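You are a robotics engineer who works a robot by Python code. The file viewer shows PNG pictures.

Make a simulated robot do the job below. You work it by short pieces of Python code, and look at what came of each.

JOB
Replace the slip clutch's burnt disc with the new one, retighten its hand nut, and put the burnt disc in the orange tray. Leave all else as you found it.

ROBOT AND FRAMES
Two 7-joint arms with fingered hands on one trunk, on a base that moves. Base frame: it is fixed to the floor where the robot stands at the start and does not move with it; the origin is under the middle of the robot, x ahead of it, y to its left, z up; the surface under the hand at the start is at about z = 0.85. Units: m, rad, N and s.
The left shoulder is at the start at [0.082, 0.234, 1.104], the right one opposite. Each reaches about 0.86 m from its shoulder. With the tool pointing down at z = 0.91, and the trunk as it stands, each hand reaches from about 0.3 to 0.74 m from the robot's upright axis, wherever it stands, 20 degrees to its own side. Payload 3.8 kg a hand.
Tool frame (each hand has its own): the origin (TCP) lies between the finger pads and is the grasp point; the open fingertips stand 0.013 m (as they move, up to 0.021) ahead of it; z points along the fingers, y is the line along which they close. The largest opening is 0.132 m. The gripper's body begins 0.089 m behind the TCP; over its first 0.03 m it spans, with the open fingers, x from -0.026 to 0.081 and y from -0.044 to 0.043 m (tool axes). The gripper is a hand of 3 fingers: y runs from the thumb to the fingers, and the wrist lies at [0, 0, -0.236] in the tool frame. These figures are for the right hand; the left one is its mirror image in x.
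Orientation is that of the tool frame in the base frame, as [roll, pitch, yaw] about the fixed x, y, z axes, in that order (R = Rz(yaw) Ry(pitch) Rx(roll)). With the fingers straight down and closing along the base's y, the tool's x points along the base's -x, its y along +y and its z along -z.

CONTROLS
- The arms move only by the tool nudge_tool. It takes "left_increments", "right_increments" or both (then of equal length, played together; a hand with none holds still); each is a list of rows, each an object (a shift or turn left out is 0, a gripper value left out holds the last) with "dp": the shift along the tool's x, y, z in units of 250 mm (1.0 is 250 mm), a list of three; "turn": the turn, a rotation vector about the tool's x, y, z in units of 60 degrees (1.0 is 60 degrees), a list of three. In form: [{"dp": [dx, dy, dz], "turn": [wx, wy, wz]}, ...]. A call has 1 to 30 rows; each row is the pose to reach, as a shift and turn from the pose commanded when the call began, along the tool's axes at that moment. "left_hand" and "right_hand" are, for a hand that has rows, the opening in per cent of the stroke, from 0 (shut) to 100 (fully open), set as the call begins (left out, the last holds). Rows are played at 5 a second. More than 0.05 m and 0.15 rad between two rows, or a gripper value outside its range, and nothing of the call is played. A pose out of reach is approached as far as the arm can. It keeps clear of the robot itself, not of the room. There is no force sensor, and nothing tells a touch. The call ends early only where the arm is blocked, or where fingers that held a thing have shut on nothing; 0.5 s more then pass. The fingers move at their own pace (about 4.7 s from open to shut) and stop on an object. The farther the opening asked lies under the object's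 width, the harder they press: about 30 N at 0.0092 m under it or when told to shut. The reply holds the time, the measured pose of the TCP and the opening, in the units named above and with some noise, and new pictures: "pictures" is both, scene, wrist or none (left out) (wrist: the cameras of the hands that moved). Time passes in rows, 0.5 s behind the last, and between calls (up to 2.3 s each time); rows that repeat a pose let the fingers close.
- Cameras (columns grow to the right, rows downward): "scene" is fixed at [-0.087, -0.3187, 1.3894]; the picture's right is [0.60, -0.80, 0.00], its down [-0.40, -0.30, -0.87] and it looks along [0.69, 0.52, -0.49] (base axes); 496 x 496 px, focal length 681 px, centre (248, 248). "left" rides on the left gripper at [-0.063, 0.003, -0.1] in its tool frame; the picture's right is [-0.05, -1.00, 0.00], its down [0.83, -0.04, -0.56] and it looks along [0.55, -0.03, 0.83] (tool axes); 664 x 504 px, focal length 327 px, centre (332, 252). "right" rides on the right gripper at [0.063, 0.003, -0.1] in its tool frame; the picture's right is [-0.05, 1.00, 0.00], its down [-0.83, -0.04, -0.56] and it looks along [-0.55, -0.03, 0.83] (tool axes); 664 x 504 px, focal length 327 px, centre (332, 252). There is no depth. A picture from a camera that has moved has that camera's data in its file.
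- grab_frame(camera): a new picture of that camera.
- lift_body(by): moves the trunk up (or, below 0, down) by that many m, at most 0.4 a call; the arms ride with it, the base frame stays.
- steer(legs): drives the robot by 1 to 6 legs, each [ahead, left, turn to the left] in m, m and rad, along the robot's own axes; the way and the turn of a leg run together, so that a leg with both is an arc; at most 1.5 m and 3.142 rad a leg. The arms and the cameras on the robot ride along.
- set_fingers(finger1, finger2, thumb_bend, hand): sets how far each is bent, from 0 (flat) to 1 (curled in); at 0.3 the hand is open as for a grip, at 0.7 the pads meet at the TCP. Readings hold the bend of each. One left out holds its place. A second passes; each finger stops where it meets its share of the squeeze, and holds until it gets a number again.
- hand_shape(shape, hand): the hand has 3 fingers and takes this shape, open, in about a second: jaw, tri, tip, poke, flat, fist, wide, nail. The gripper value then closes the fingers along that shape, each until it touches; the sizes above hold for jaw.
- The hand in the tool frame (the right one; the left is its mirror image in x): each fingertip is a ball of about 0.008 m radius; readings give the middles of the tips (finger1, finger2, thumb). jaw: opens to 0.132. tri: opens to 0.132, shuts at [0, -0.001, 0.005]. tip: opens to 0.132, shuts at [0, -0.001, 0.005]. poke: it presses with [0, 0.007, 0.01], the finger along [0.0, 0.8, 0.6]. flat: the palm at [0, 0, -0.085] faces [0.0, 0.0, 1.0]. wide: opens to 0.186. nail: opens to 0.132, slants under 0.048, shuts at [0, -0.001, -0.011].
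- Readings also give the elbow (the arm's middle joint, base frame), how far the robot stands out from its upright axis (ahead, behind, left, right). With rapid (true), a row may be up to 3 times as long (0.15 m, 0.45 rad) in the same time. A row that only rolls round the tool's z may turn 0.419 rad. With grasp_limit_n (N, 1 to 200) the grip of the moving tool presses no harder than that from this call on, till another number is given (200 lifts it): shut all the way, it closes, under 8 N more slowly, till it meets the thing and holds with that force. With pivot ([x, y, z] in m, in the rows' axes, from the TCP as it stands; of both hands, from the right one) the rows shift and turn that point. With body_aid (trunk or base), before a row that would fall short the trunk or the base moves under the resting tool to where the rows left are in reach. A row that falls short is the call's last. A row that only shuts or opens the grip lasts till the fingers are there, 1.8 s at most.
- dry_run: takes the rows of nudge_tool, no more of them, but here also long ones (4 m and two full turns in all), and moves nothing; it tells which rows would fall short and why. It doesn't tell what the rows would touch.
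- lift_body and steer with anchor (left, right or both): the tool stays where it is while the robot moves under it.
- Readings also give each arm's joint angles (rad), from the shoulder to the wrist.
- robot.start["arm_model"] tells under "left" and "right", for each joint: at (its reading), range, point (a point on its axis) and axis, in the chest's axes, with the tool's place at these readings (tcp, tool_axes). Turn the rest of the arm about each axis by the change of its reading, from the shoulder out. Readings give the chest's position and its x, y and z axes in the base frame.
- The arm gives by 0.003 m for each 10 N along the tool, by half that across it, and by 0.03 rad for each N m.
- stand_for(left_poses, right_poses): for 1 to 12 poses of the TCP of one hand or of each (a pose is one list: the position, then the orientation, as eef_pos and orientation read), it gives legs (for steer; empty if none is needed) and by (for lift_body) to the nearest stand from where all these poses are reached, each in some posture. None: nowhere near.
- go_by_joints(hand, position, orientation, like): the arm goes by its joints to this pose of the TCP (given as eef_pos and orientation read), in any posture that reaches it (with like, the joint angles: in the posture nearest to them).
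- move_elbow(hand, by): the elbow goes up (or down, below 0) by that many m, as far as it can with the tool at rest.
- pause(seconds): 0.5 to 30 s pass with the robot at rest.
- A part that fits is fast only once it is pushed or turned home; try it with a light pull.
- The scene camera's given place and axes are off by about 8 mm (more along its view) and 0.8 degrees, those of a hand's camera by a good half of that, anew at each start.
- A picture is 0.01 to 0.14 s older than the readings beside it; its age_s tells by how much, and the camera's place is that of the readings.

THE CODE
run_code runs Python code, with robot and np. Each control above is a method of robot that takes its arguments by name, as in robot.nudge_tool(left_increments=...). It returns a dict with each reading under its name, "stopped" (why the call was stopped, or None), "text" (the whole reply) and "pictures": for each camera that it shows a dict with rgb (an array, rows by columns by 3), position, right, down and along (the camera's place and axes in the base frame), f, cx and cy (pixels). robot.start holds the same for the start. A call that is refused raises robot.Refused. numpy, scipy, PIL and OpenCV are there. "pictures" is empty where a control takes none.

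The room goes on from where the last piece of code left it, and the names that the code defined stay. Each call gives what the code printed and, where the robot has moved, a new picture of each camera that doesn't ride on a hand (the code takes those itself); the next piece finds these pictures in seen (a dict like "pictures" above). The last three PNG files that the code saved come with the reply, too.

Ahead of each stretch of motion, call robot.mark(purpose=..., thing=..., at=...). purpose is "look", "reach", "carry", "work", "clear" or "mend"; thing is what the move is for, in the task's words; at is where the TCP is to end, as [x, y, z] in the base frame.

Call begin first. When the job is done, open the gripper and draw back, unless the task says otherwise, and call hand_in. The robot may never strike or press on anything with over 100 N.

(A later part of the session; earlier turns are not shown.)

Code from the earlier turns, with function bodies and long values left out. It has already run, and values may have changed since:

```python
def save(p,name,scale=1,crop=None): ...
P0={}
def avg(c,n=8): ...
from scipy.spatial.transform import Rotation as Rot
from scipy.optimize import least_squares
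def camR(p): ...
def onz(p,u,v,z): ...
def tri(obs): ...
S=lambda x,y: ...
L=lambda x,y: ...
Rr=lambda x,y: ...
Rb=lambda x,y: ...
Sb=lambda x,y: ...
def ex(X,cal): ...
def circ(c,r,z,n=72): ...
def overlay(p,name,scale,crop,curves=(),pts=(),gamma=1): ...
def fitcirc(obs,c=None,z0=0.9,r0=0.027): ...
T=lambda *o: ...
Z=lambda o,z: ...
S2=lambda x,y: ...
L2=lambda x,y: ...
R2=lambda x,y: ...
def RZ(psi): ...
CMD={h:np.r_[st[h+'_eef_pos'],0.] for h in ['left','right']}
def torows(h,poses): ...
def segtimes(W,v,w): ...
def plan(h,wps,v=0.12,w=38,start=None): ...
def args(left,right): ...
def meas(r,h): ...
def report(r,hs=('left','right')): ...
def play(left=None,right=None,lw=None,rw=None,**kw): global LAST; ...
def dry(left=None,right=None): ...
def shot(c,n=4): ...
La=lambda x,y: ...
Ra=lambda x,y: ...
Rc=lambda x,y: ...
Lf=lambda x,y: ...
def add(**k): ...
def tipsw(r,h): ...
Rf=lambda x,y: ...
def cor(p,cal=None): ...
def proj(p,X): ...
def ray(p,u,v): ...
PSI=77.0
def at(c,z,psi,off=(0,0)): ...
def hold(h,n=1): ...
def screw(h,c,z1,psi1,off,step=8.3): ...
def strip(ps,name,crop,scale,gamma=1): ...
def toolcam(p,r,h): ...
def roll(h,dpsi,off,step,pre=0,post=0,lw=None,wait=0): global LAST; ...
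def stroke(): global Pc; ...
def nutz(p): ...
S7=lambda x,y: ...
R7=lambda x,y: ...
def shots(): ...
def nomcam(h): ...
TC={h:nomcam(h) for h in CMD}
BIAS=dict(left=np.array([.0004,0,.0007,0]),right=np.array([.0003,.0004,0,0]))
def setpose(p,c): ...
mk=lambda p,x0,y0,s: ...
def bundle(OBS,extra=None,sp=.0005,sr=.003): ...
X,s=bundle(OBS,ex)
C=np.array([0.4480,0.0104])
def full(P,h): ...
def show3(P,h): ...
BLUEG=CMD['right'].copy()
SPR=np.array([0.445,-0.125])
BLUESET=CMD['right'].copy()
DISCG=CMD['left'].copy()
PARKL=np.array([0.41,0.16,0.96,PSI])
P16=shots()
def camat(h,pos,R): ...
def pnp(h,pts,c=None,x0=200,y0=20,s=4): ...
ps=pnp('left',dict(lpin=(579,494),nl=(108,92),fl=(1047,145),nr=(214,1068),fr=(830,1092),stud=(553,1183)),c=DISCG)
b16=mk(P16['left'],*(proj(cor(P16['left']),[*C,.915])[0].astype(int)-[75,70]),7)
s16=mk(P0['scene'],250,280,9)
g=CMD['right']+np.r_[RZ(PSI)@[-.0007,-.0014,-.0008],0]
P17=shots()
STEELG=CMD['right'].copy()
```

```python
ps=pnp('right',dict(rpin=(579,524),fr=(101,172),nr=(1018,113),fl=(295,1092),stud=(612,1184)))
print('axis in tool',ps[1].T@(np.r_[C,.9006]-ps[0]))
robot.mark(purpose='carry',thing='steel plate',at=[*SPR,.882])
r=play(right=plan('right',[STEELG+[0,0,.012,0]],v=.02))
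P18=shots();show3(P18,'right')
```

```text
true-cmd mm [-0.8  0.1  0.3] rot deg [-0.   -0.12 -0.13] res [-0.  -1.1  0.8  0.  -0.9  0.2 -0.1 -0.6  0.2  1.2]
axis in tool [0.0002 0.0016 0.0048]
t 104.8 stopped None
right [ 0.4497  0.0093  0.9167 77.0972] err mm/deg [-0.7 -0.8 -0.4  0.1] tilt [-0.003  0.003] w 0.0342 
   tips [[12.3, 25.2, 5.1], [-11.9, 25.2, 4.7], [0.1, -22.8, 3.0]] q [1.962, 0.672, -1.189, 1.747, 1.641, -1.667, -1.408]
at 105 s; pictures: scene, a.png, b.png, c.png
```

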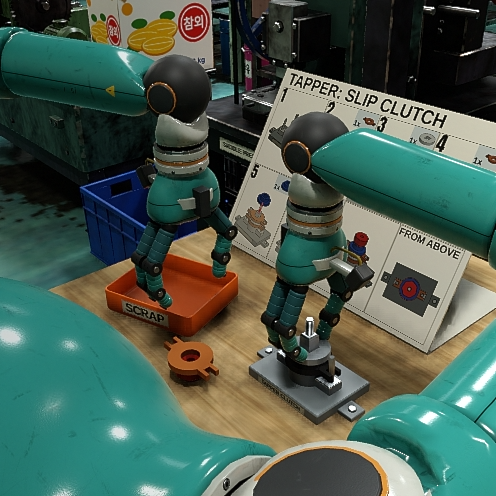

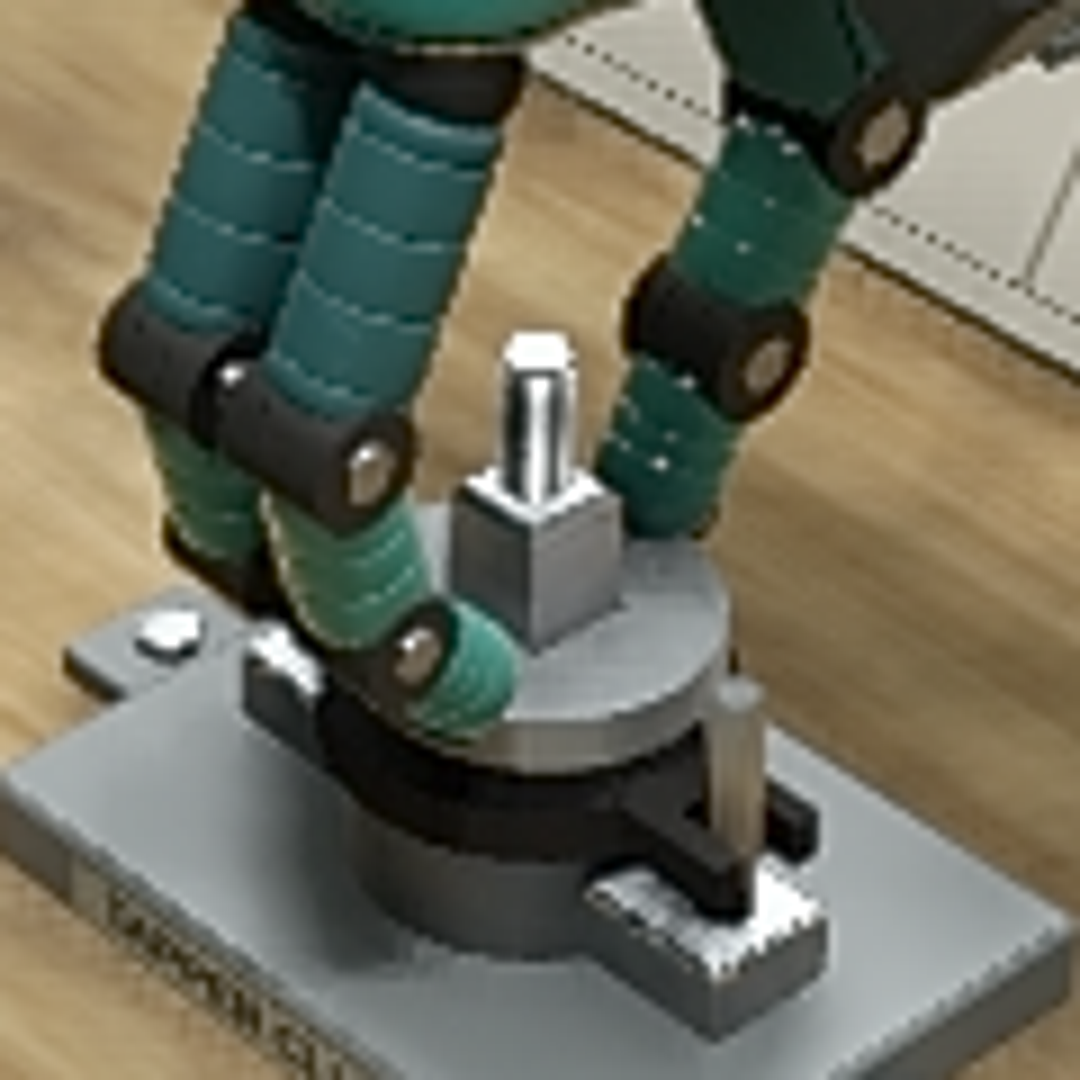

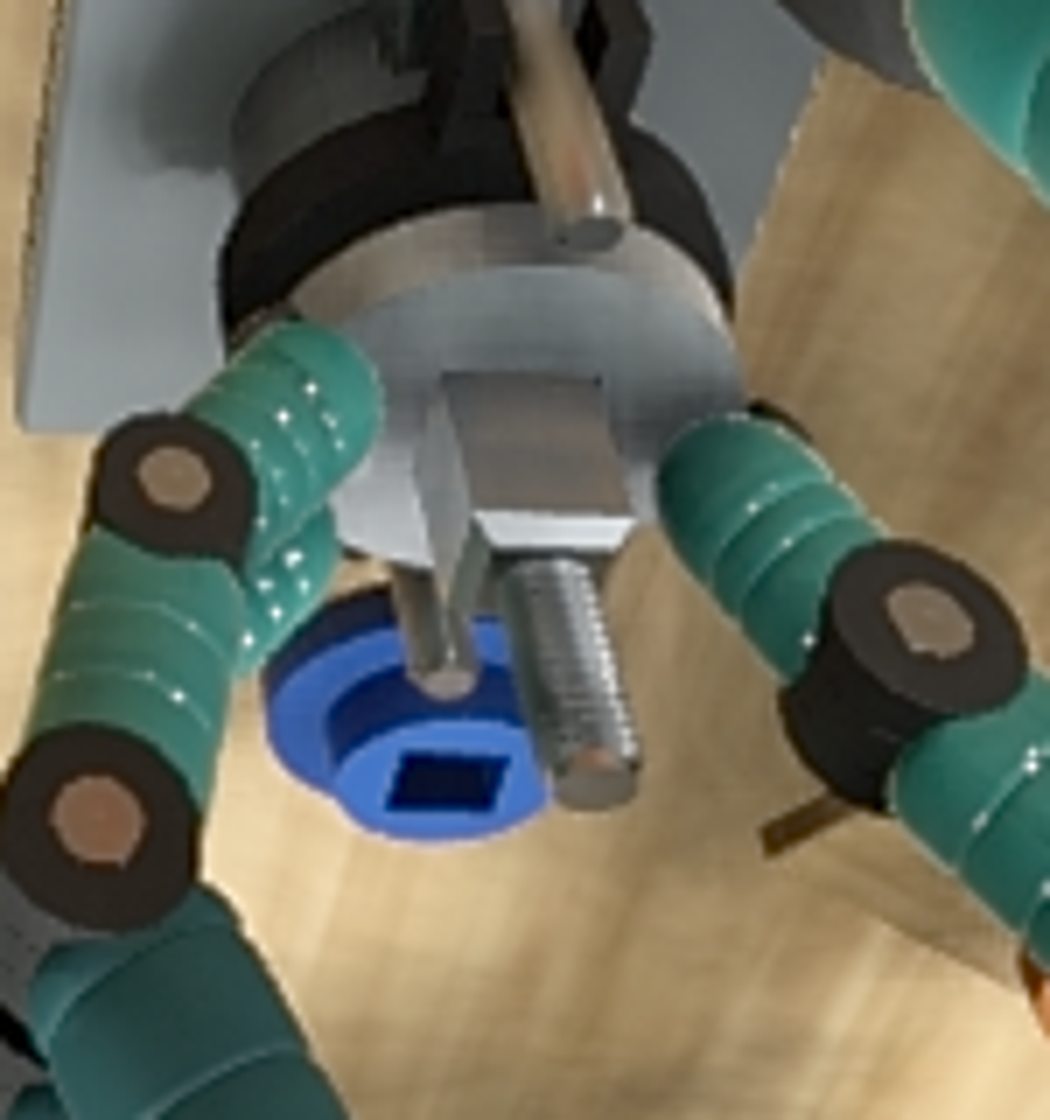

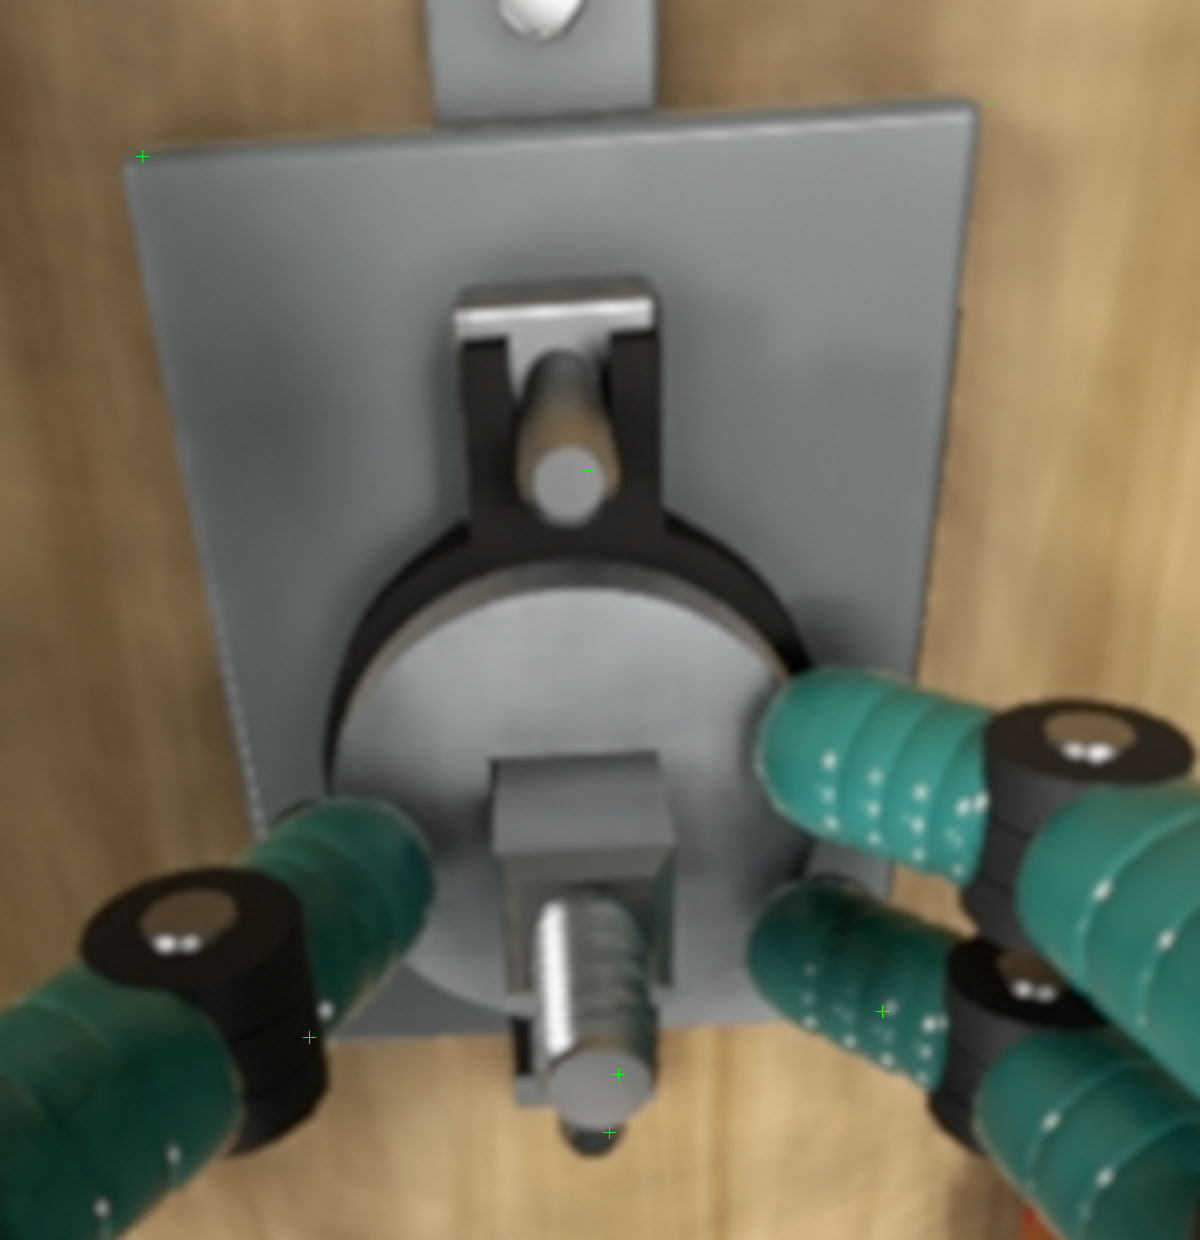

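```python
g=STEELG+[0,0,-.0026,0]
robot.mark(purpose='mend',thing='steel plate',at=list(g[:3]))
r=play(right=np.array([CMD['right']-[0,0,.004,0]]))
r=play(right=np.vstack([hold('right',4),plan('right',[g],v=.04)]),rw=0.063)
P19=shots();show3(P19,'right')
```

```text
t 105.3 stopped None
right [ 0.4488  0.0096  0.9149 77.0976] err mm/deg [-1.6 -0.5  1.8  0.1] tilt [-0.003  0.005] w 0.0342 
   tips [[12.3, 25.2, 5.1], [-11.9, 25.2, 4.7], [0.2, -21.7, 3.1]] q [1.958, 0.674, -1.19, 1.749, 1.637, -1.663, -1.408]
t 107.8 stopped None
right [ 0.4483  0.0095  0.902  77.0972] err mm/deg [-2.1 -0.6 -0.5  0.1] tilt [-0.003  0.003] w 0.0628 
   tips [[11.6, 38.7, 4.8], [-12.0, 40.8, 5.3], [-0.3, -40.2, 4.1]] q [1.939, 0.668, -1.203, 1.752, 1.616, -1.649, -1.408]
at 108 s; pictures: scene, a.png, b.png, c.png
```

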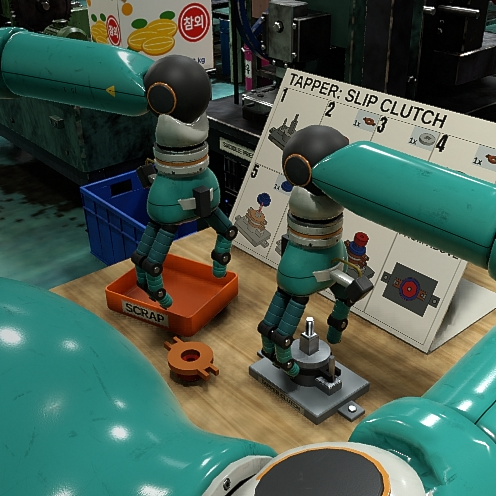

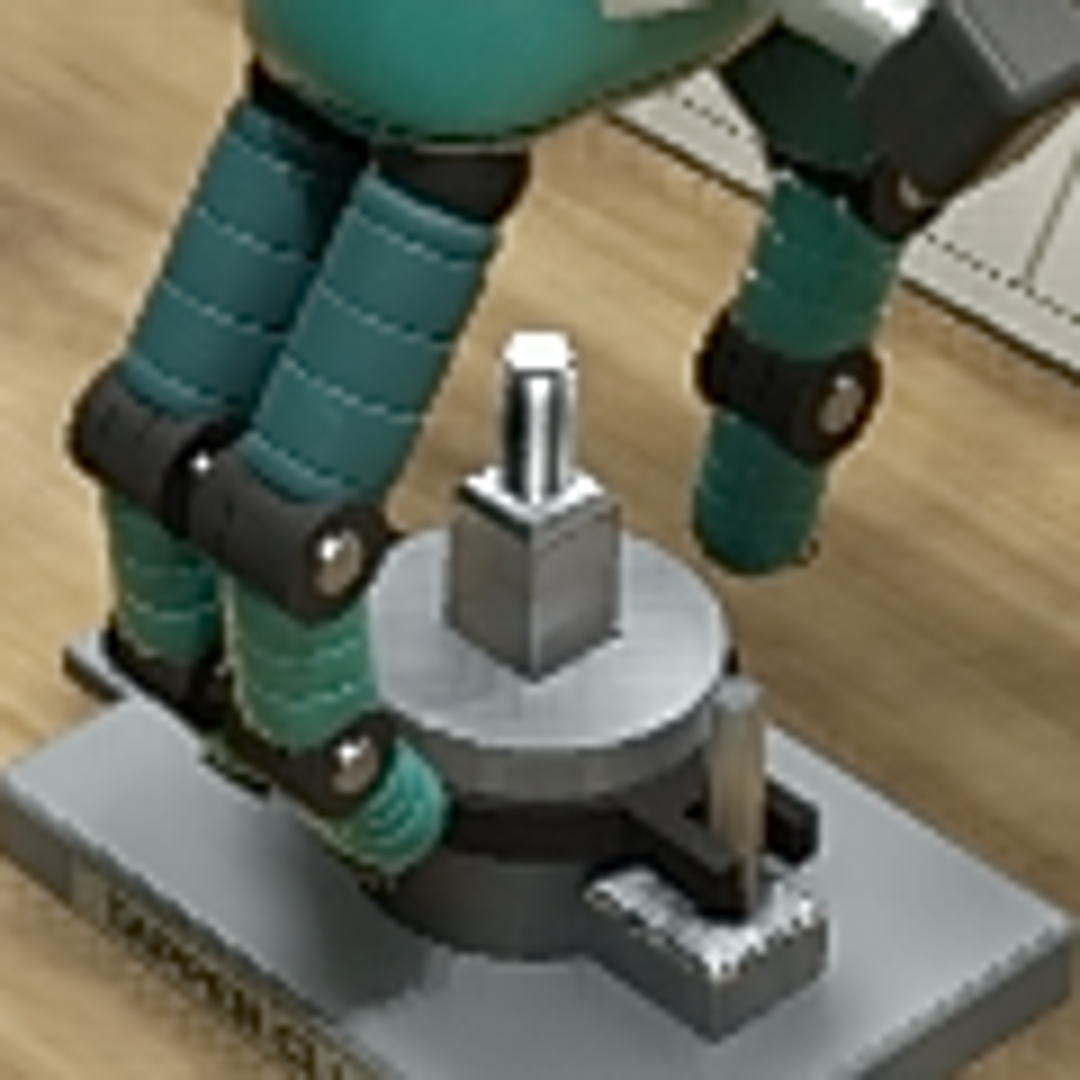

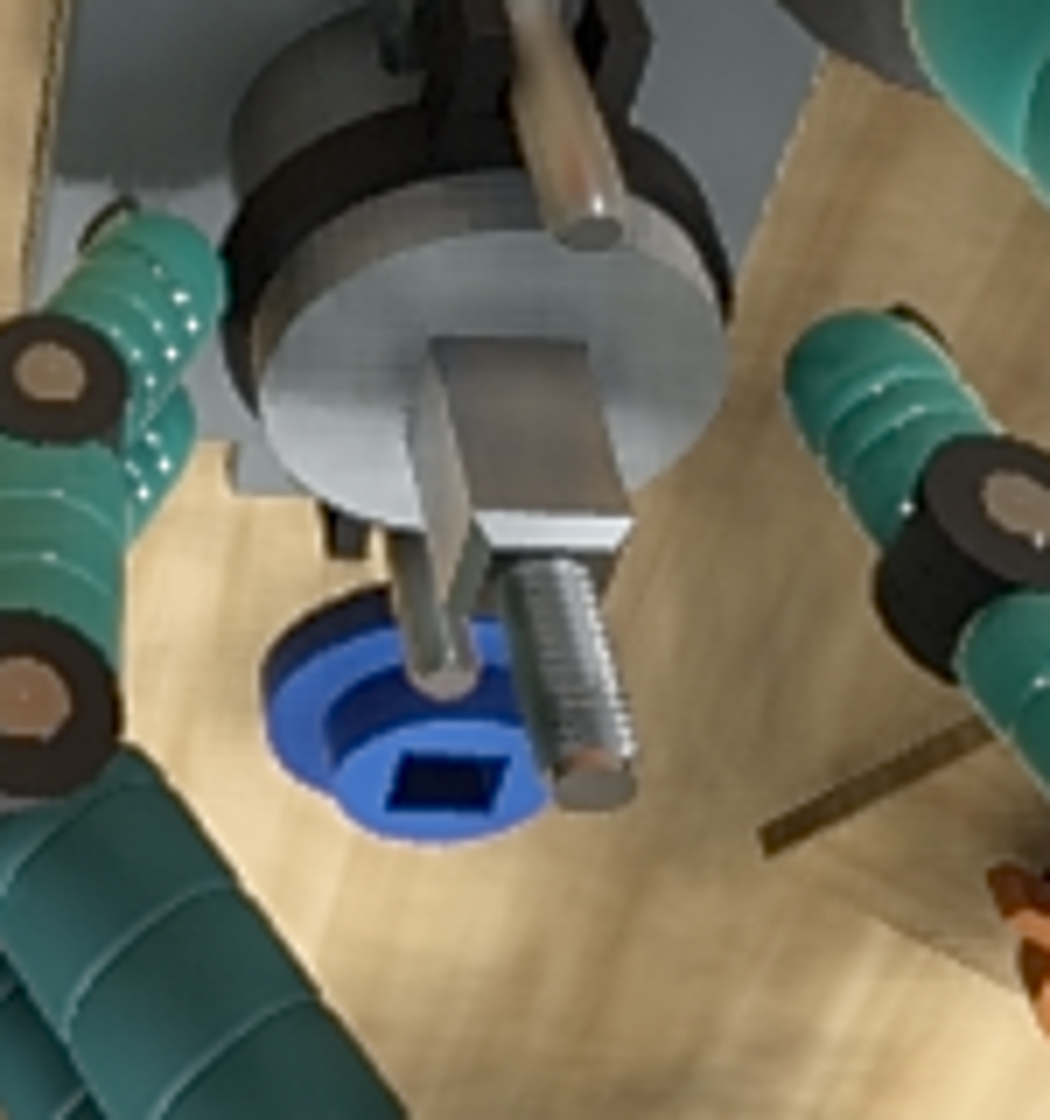

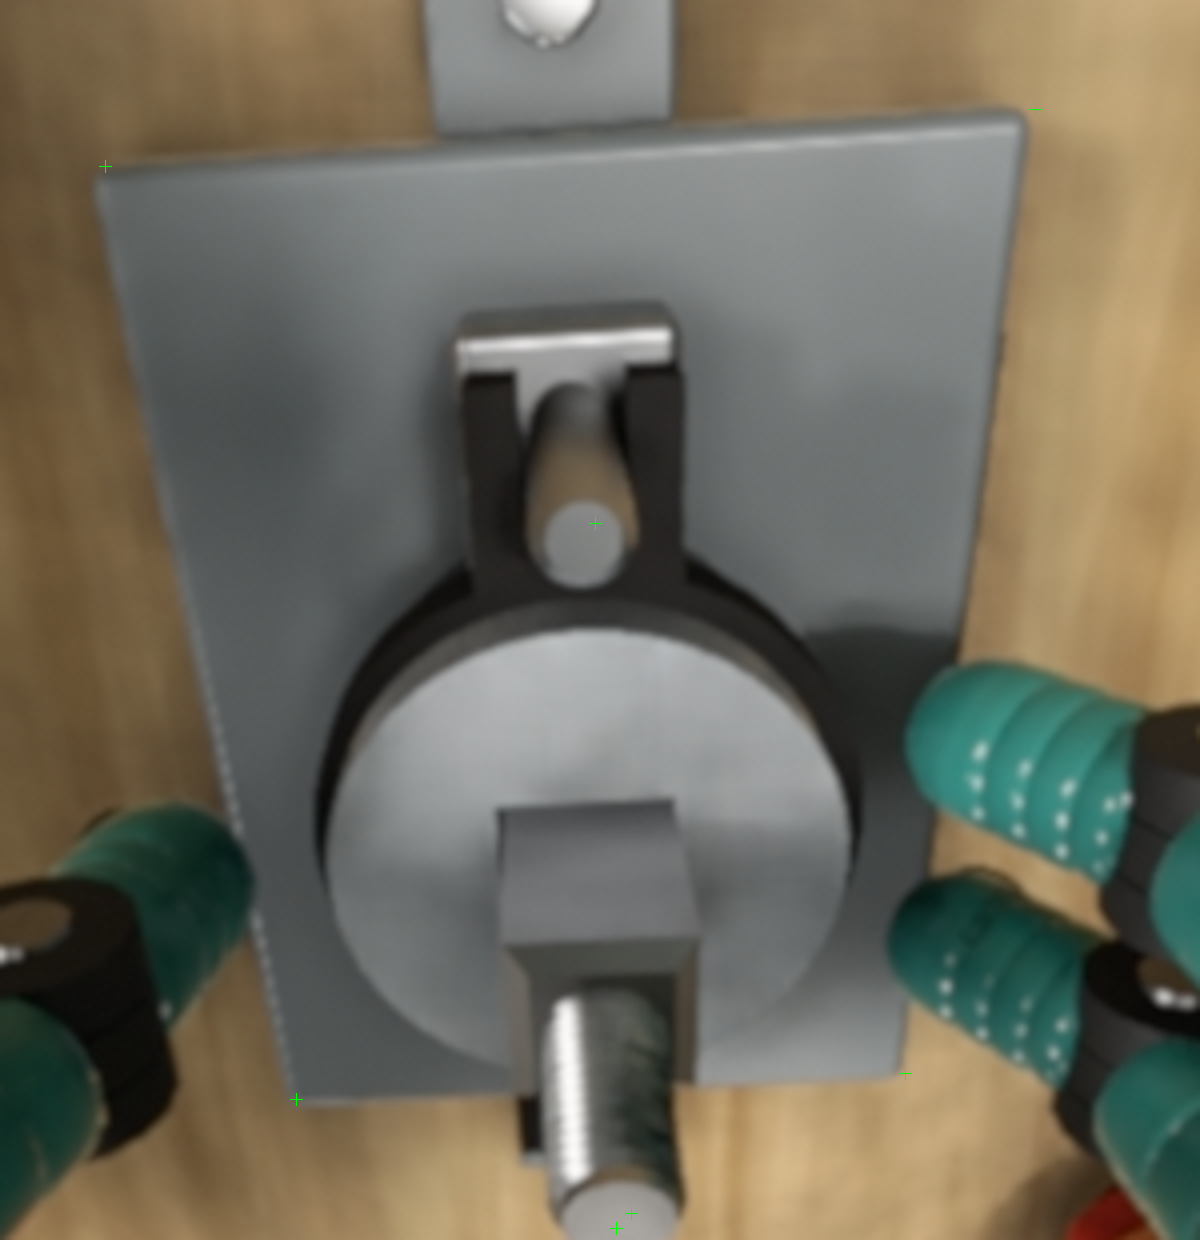

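```python
ps=pnp('right',dict(rpin=(583,544),fr=(93,183),nr=(1029,122),fl=(292,1107),nl=(900,1078),stud=(619,1227)))
print('axis in tool',ps[1].T@(np.r_[C,.9006]-ps[0]))
r=play(right=hold('right'),rw=0,grasp_limit_n=18)
P17=shots();STEELG=CMD['right'].copy()
robot.mark(purpose='carry',thing='steel plate',at=[*SPR,.88])
r=play(right=plan('right',[STEELG+[0,0,.007,0]],v=.015))
P18=shots();show3(P18,'right')
strip([P17['right'],P18['right']],'c.png',(260,130,440,330),4,.8)
```

```text
true-cmd mm [-0.8 -0.5 -0.3] rot deg [ 0.17 -0.04 -0.14] res [ 0.  -0.5  0.9 -0.4 -1.  -0.1  0.1 -0.1 -0.1  0.3  0.1  0.7]
axis in tool [-0.0004  0.0018  0.0016]
t 109.3 stopped None
right [ 0.4484  0.0095  0.9021 77.0972] err mm/deg [-2.  -0.6 -0.4  0.1] tilt [-0.003  0.003] w 0.0436 
   tips [[11.7, 31.0, 5.4], [-11.6, 30.7, 5.0], [0.0, -28.9, 2.4]] q [1.939, 0.668, -1.203, 1.752, 1.616, -1.649, -1.408]
t 110.6 stopped None
right [ 0.449   0.0101  0.9097 77.0972] err mm/deg [-1.4  0.   0.2  0.1] tilt [-0.003  0.003] w 0.0433 
   tips [[11.7, 31.0, 5.4], [-11.6, 30.7, 5.0], [0.2, -29.0, 3.5]] q [1.95, 0.67, -1.194, 1.747, 1.627, -1.66, -1.412]
at 111 s; pictures: scene, a.png, b.png, c.png
```

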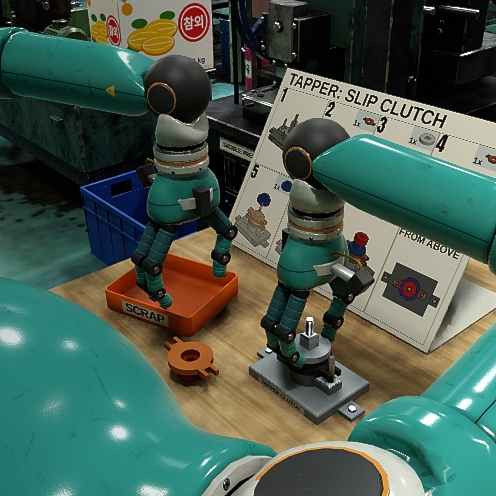

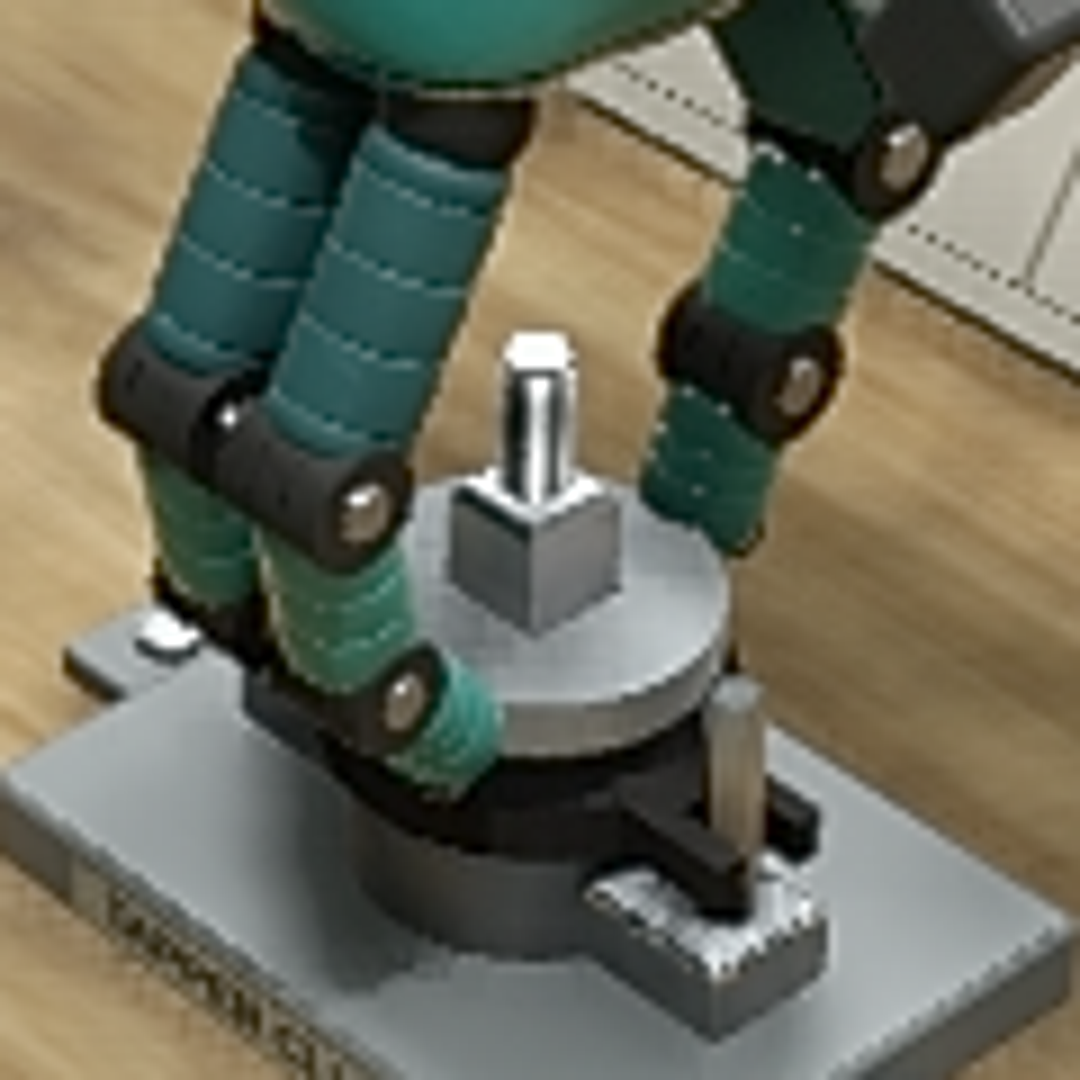

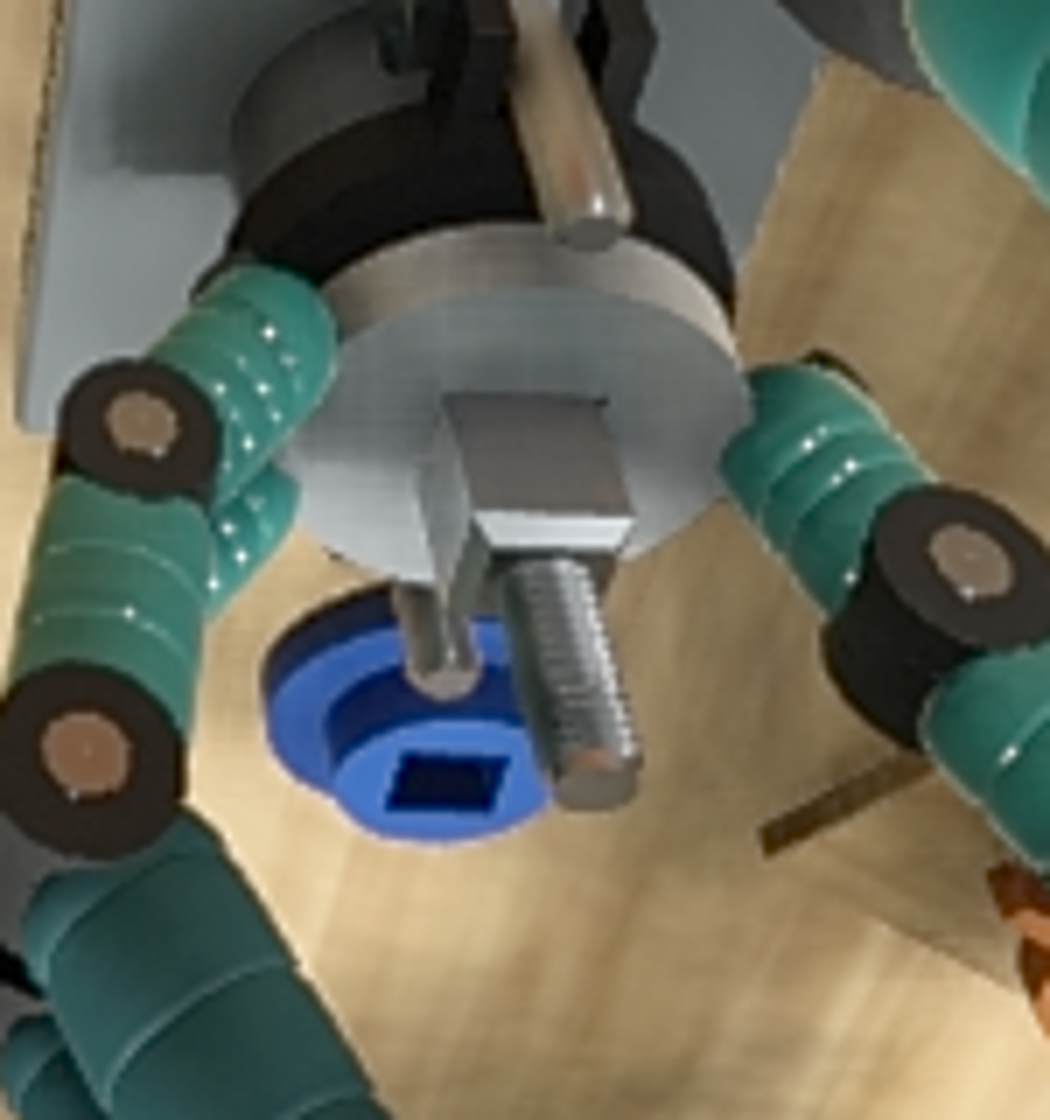

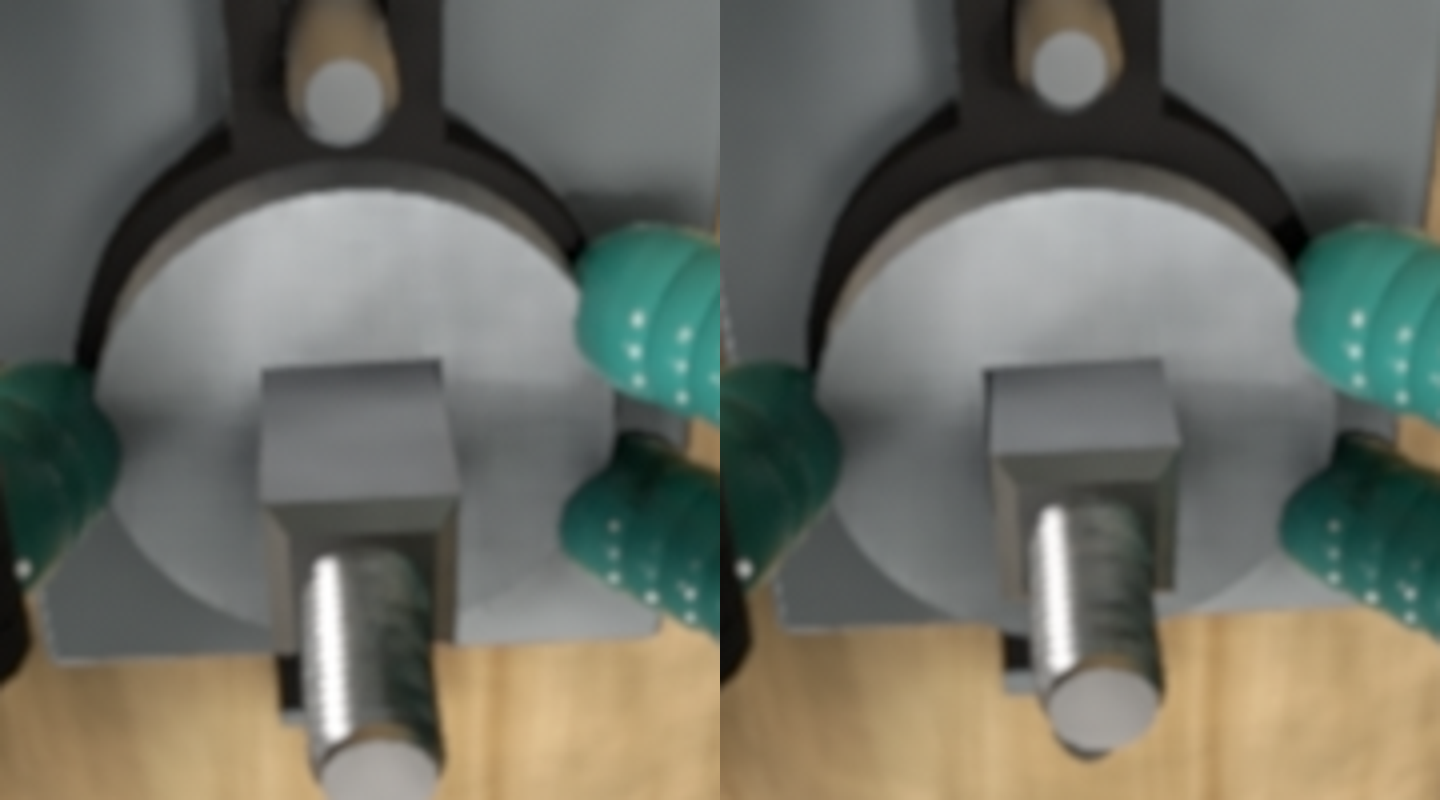

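```python
r=play(right=plan('right',[STEELG+[-.0003,0,.037,0]],v=.02))
P20=shots();STEELUP=CMD['right'].copy();show3(P20,'right')
dry(np.array([PARKL,[*C,.97,PSI],[.52,-.11,.97,110],[.564,-.195,.92,131.4],[.564,-.195,.875,131.4]]),np.array([[.36,-.33,.96,PSI]]))
```

```text
t 112.9 stopped None
right [ 0.4488  0.0086  0.9398 77.0972] err mm/deg [-1.3 -1.5  0.3  0.1] tilt [-0.003  0.003] w 0.0433 
   tips [[11.7, 31.0, 5.4], [-11.6, 30.7, 5.0], [0.2, -29.0, 3.5]] q [1.993, 0.675, -1.155, 1.731, 1.676, -1.705, -1.41]
left hand would fall short: row 4, 5 (row 4: the arm is stretched; short by 0.032 m and 0.105 rad; no clear posture reaches the last pose from here; it does with the base 0.0 m ahead and -0.2 to the left; with body_aid the robot looks for a place from which the rows are in reach)
left fingertips at the last pose, as now bent (base frame): [[0.524, -0.215, 0.871], [0.54, -0.233, 0.871], [0.599, -0.165, 0.872]]
right fingertips at the last pose, as now bent (base frame): [[0.328, -0.335, 0.956], [0.333, -0.312, 0.956], [0.388, -0.337, 0.957]]
at 113 s; pictures: scene, a.png, b.png, c.png
```

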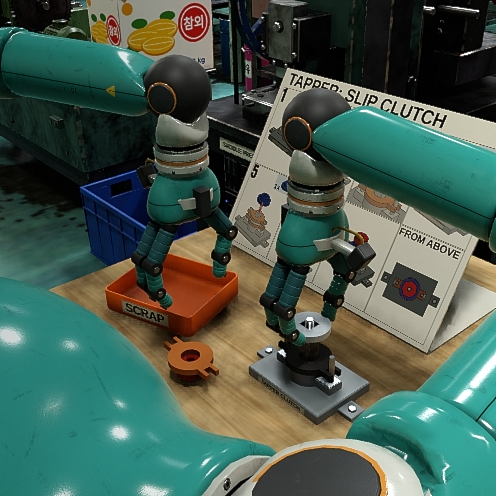

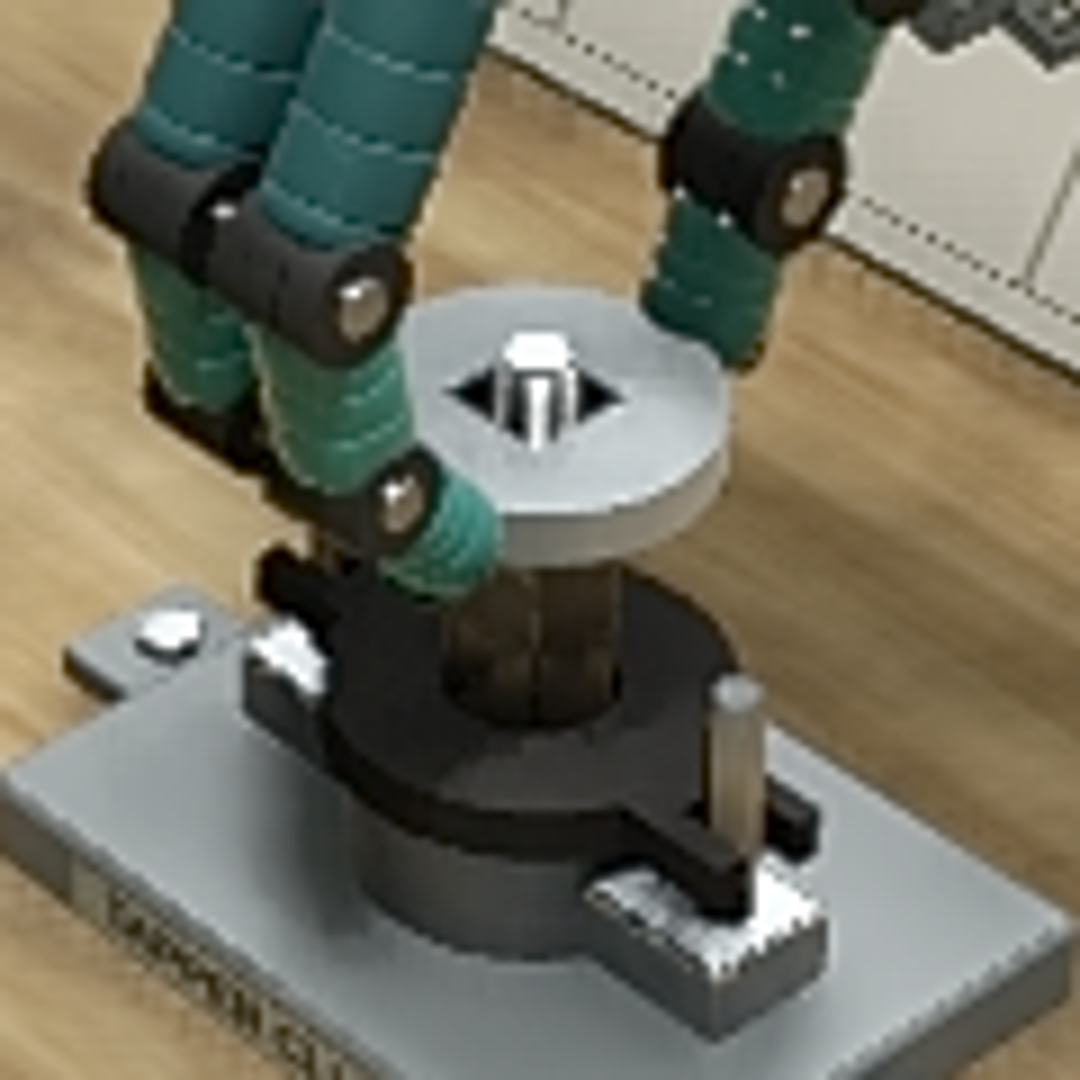

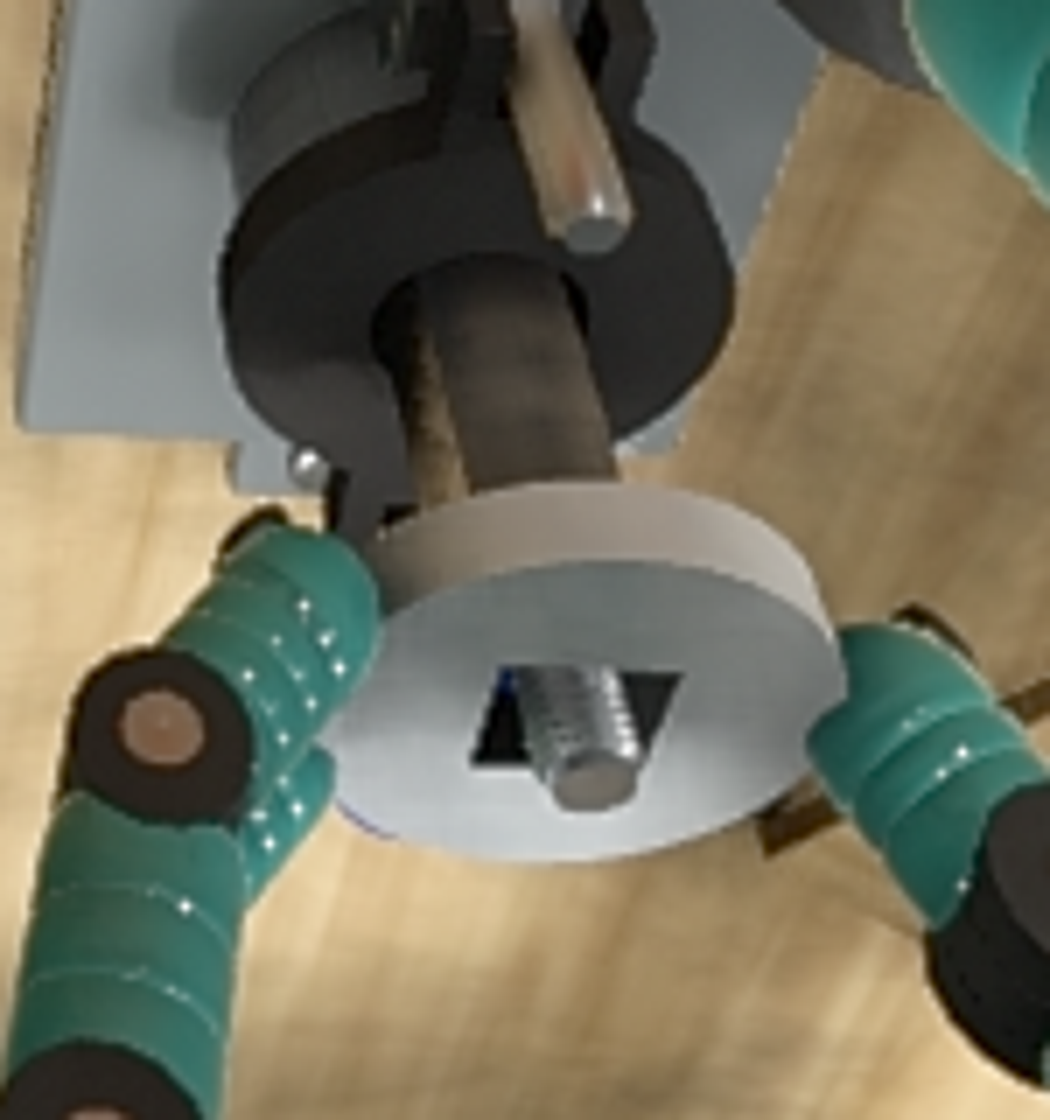

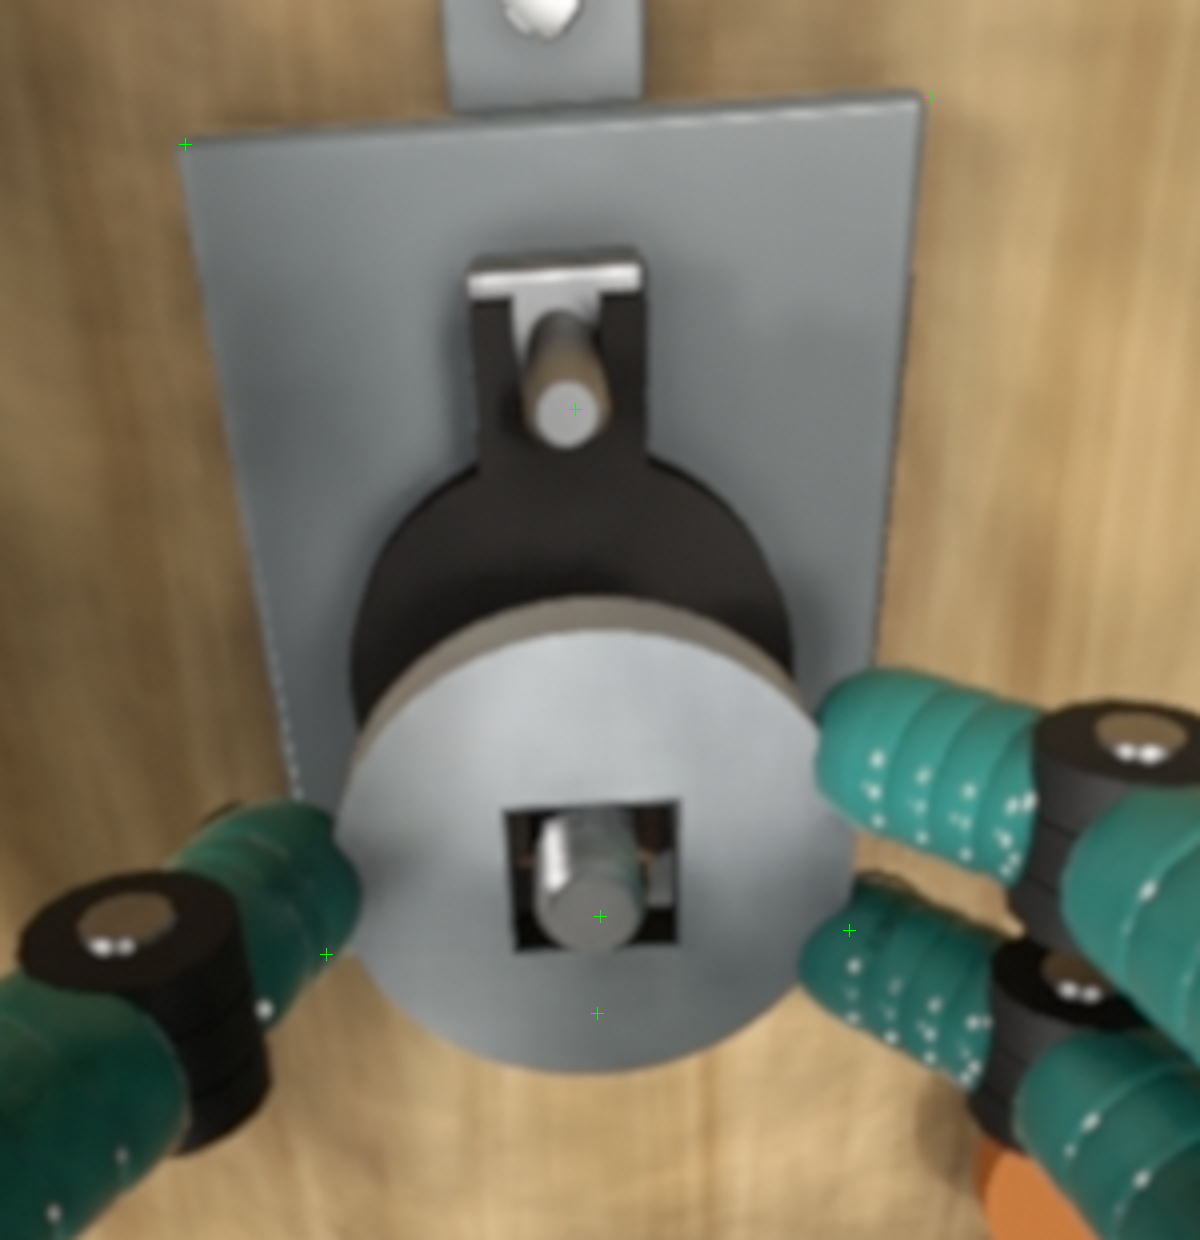

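```python
g=np.array([*BLUESET[:2],.8787,PSI]);c0=CMD['right']
robot.mark(purpose='carry',thing='steel plate',at=list(g[:3]))
r=play(right=plan('right',[[*c0[:2],.97,PSI],[.448,-.03,.973,PSI],[.447,-.105,.945,PSI],[*g[:2],.892,PSI],g],v=[.05,.1,.12,.1,.025]))
P21=shots();STEELSET=CMD['right'].copy()
overlay(P21['scene'],'a.png',8,(350,350,470,460),[],gamma=.8)
overlay(P21['right'],'b.png',4,(200,20,500,330),[],gamma=.8)
overlay(P21['left'],'c.png',7,(340,290,500,450),[],gamma=.8)
```

```text
t 116.5 stopped None
right [ 0.4481 -0.1272  0.8801 77.0971] err mm/deg [ 1.5 -1.4  1.4  0.1] tilt [-0.002  0.003] w 0.0433 
   tips [[11.7, 31.0, 5.4], [-11.6, 30.7, 5.0], [0.2, -29.0, 3.5]] q [1.766, 1.058, -1.148, 2.014, 1.604, -1.613, -1.562]
at 117 s; pictures: scene, a.png, b.png, c.png
```

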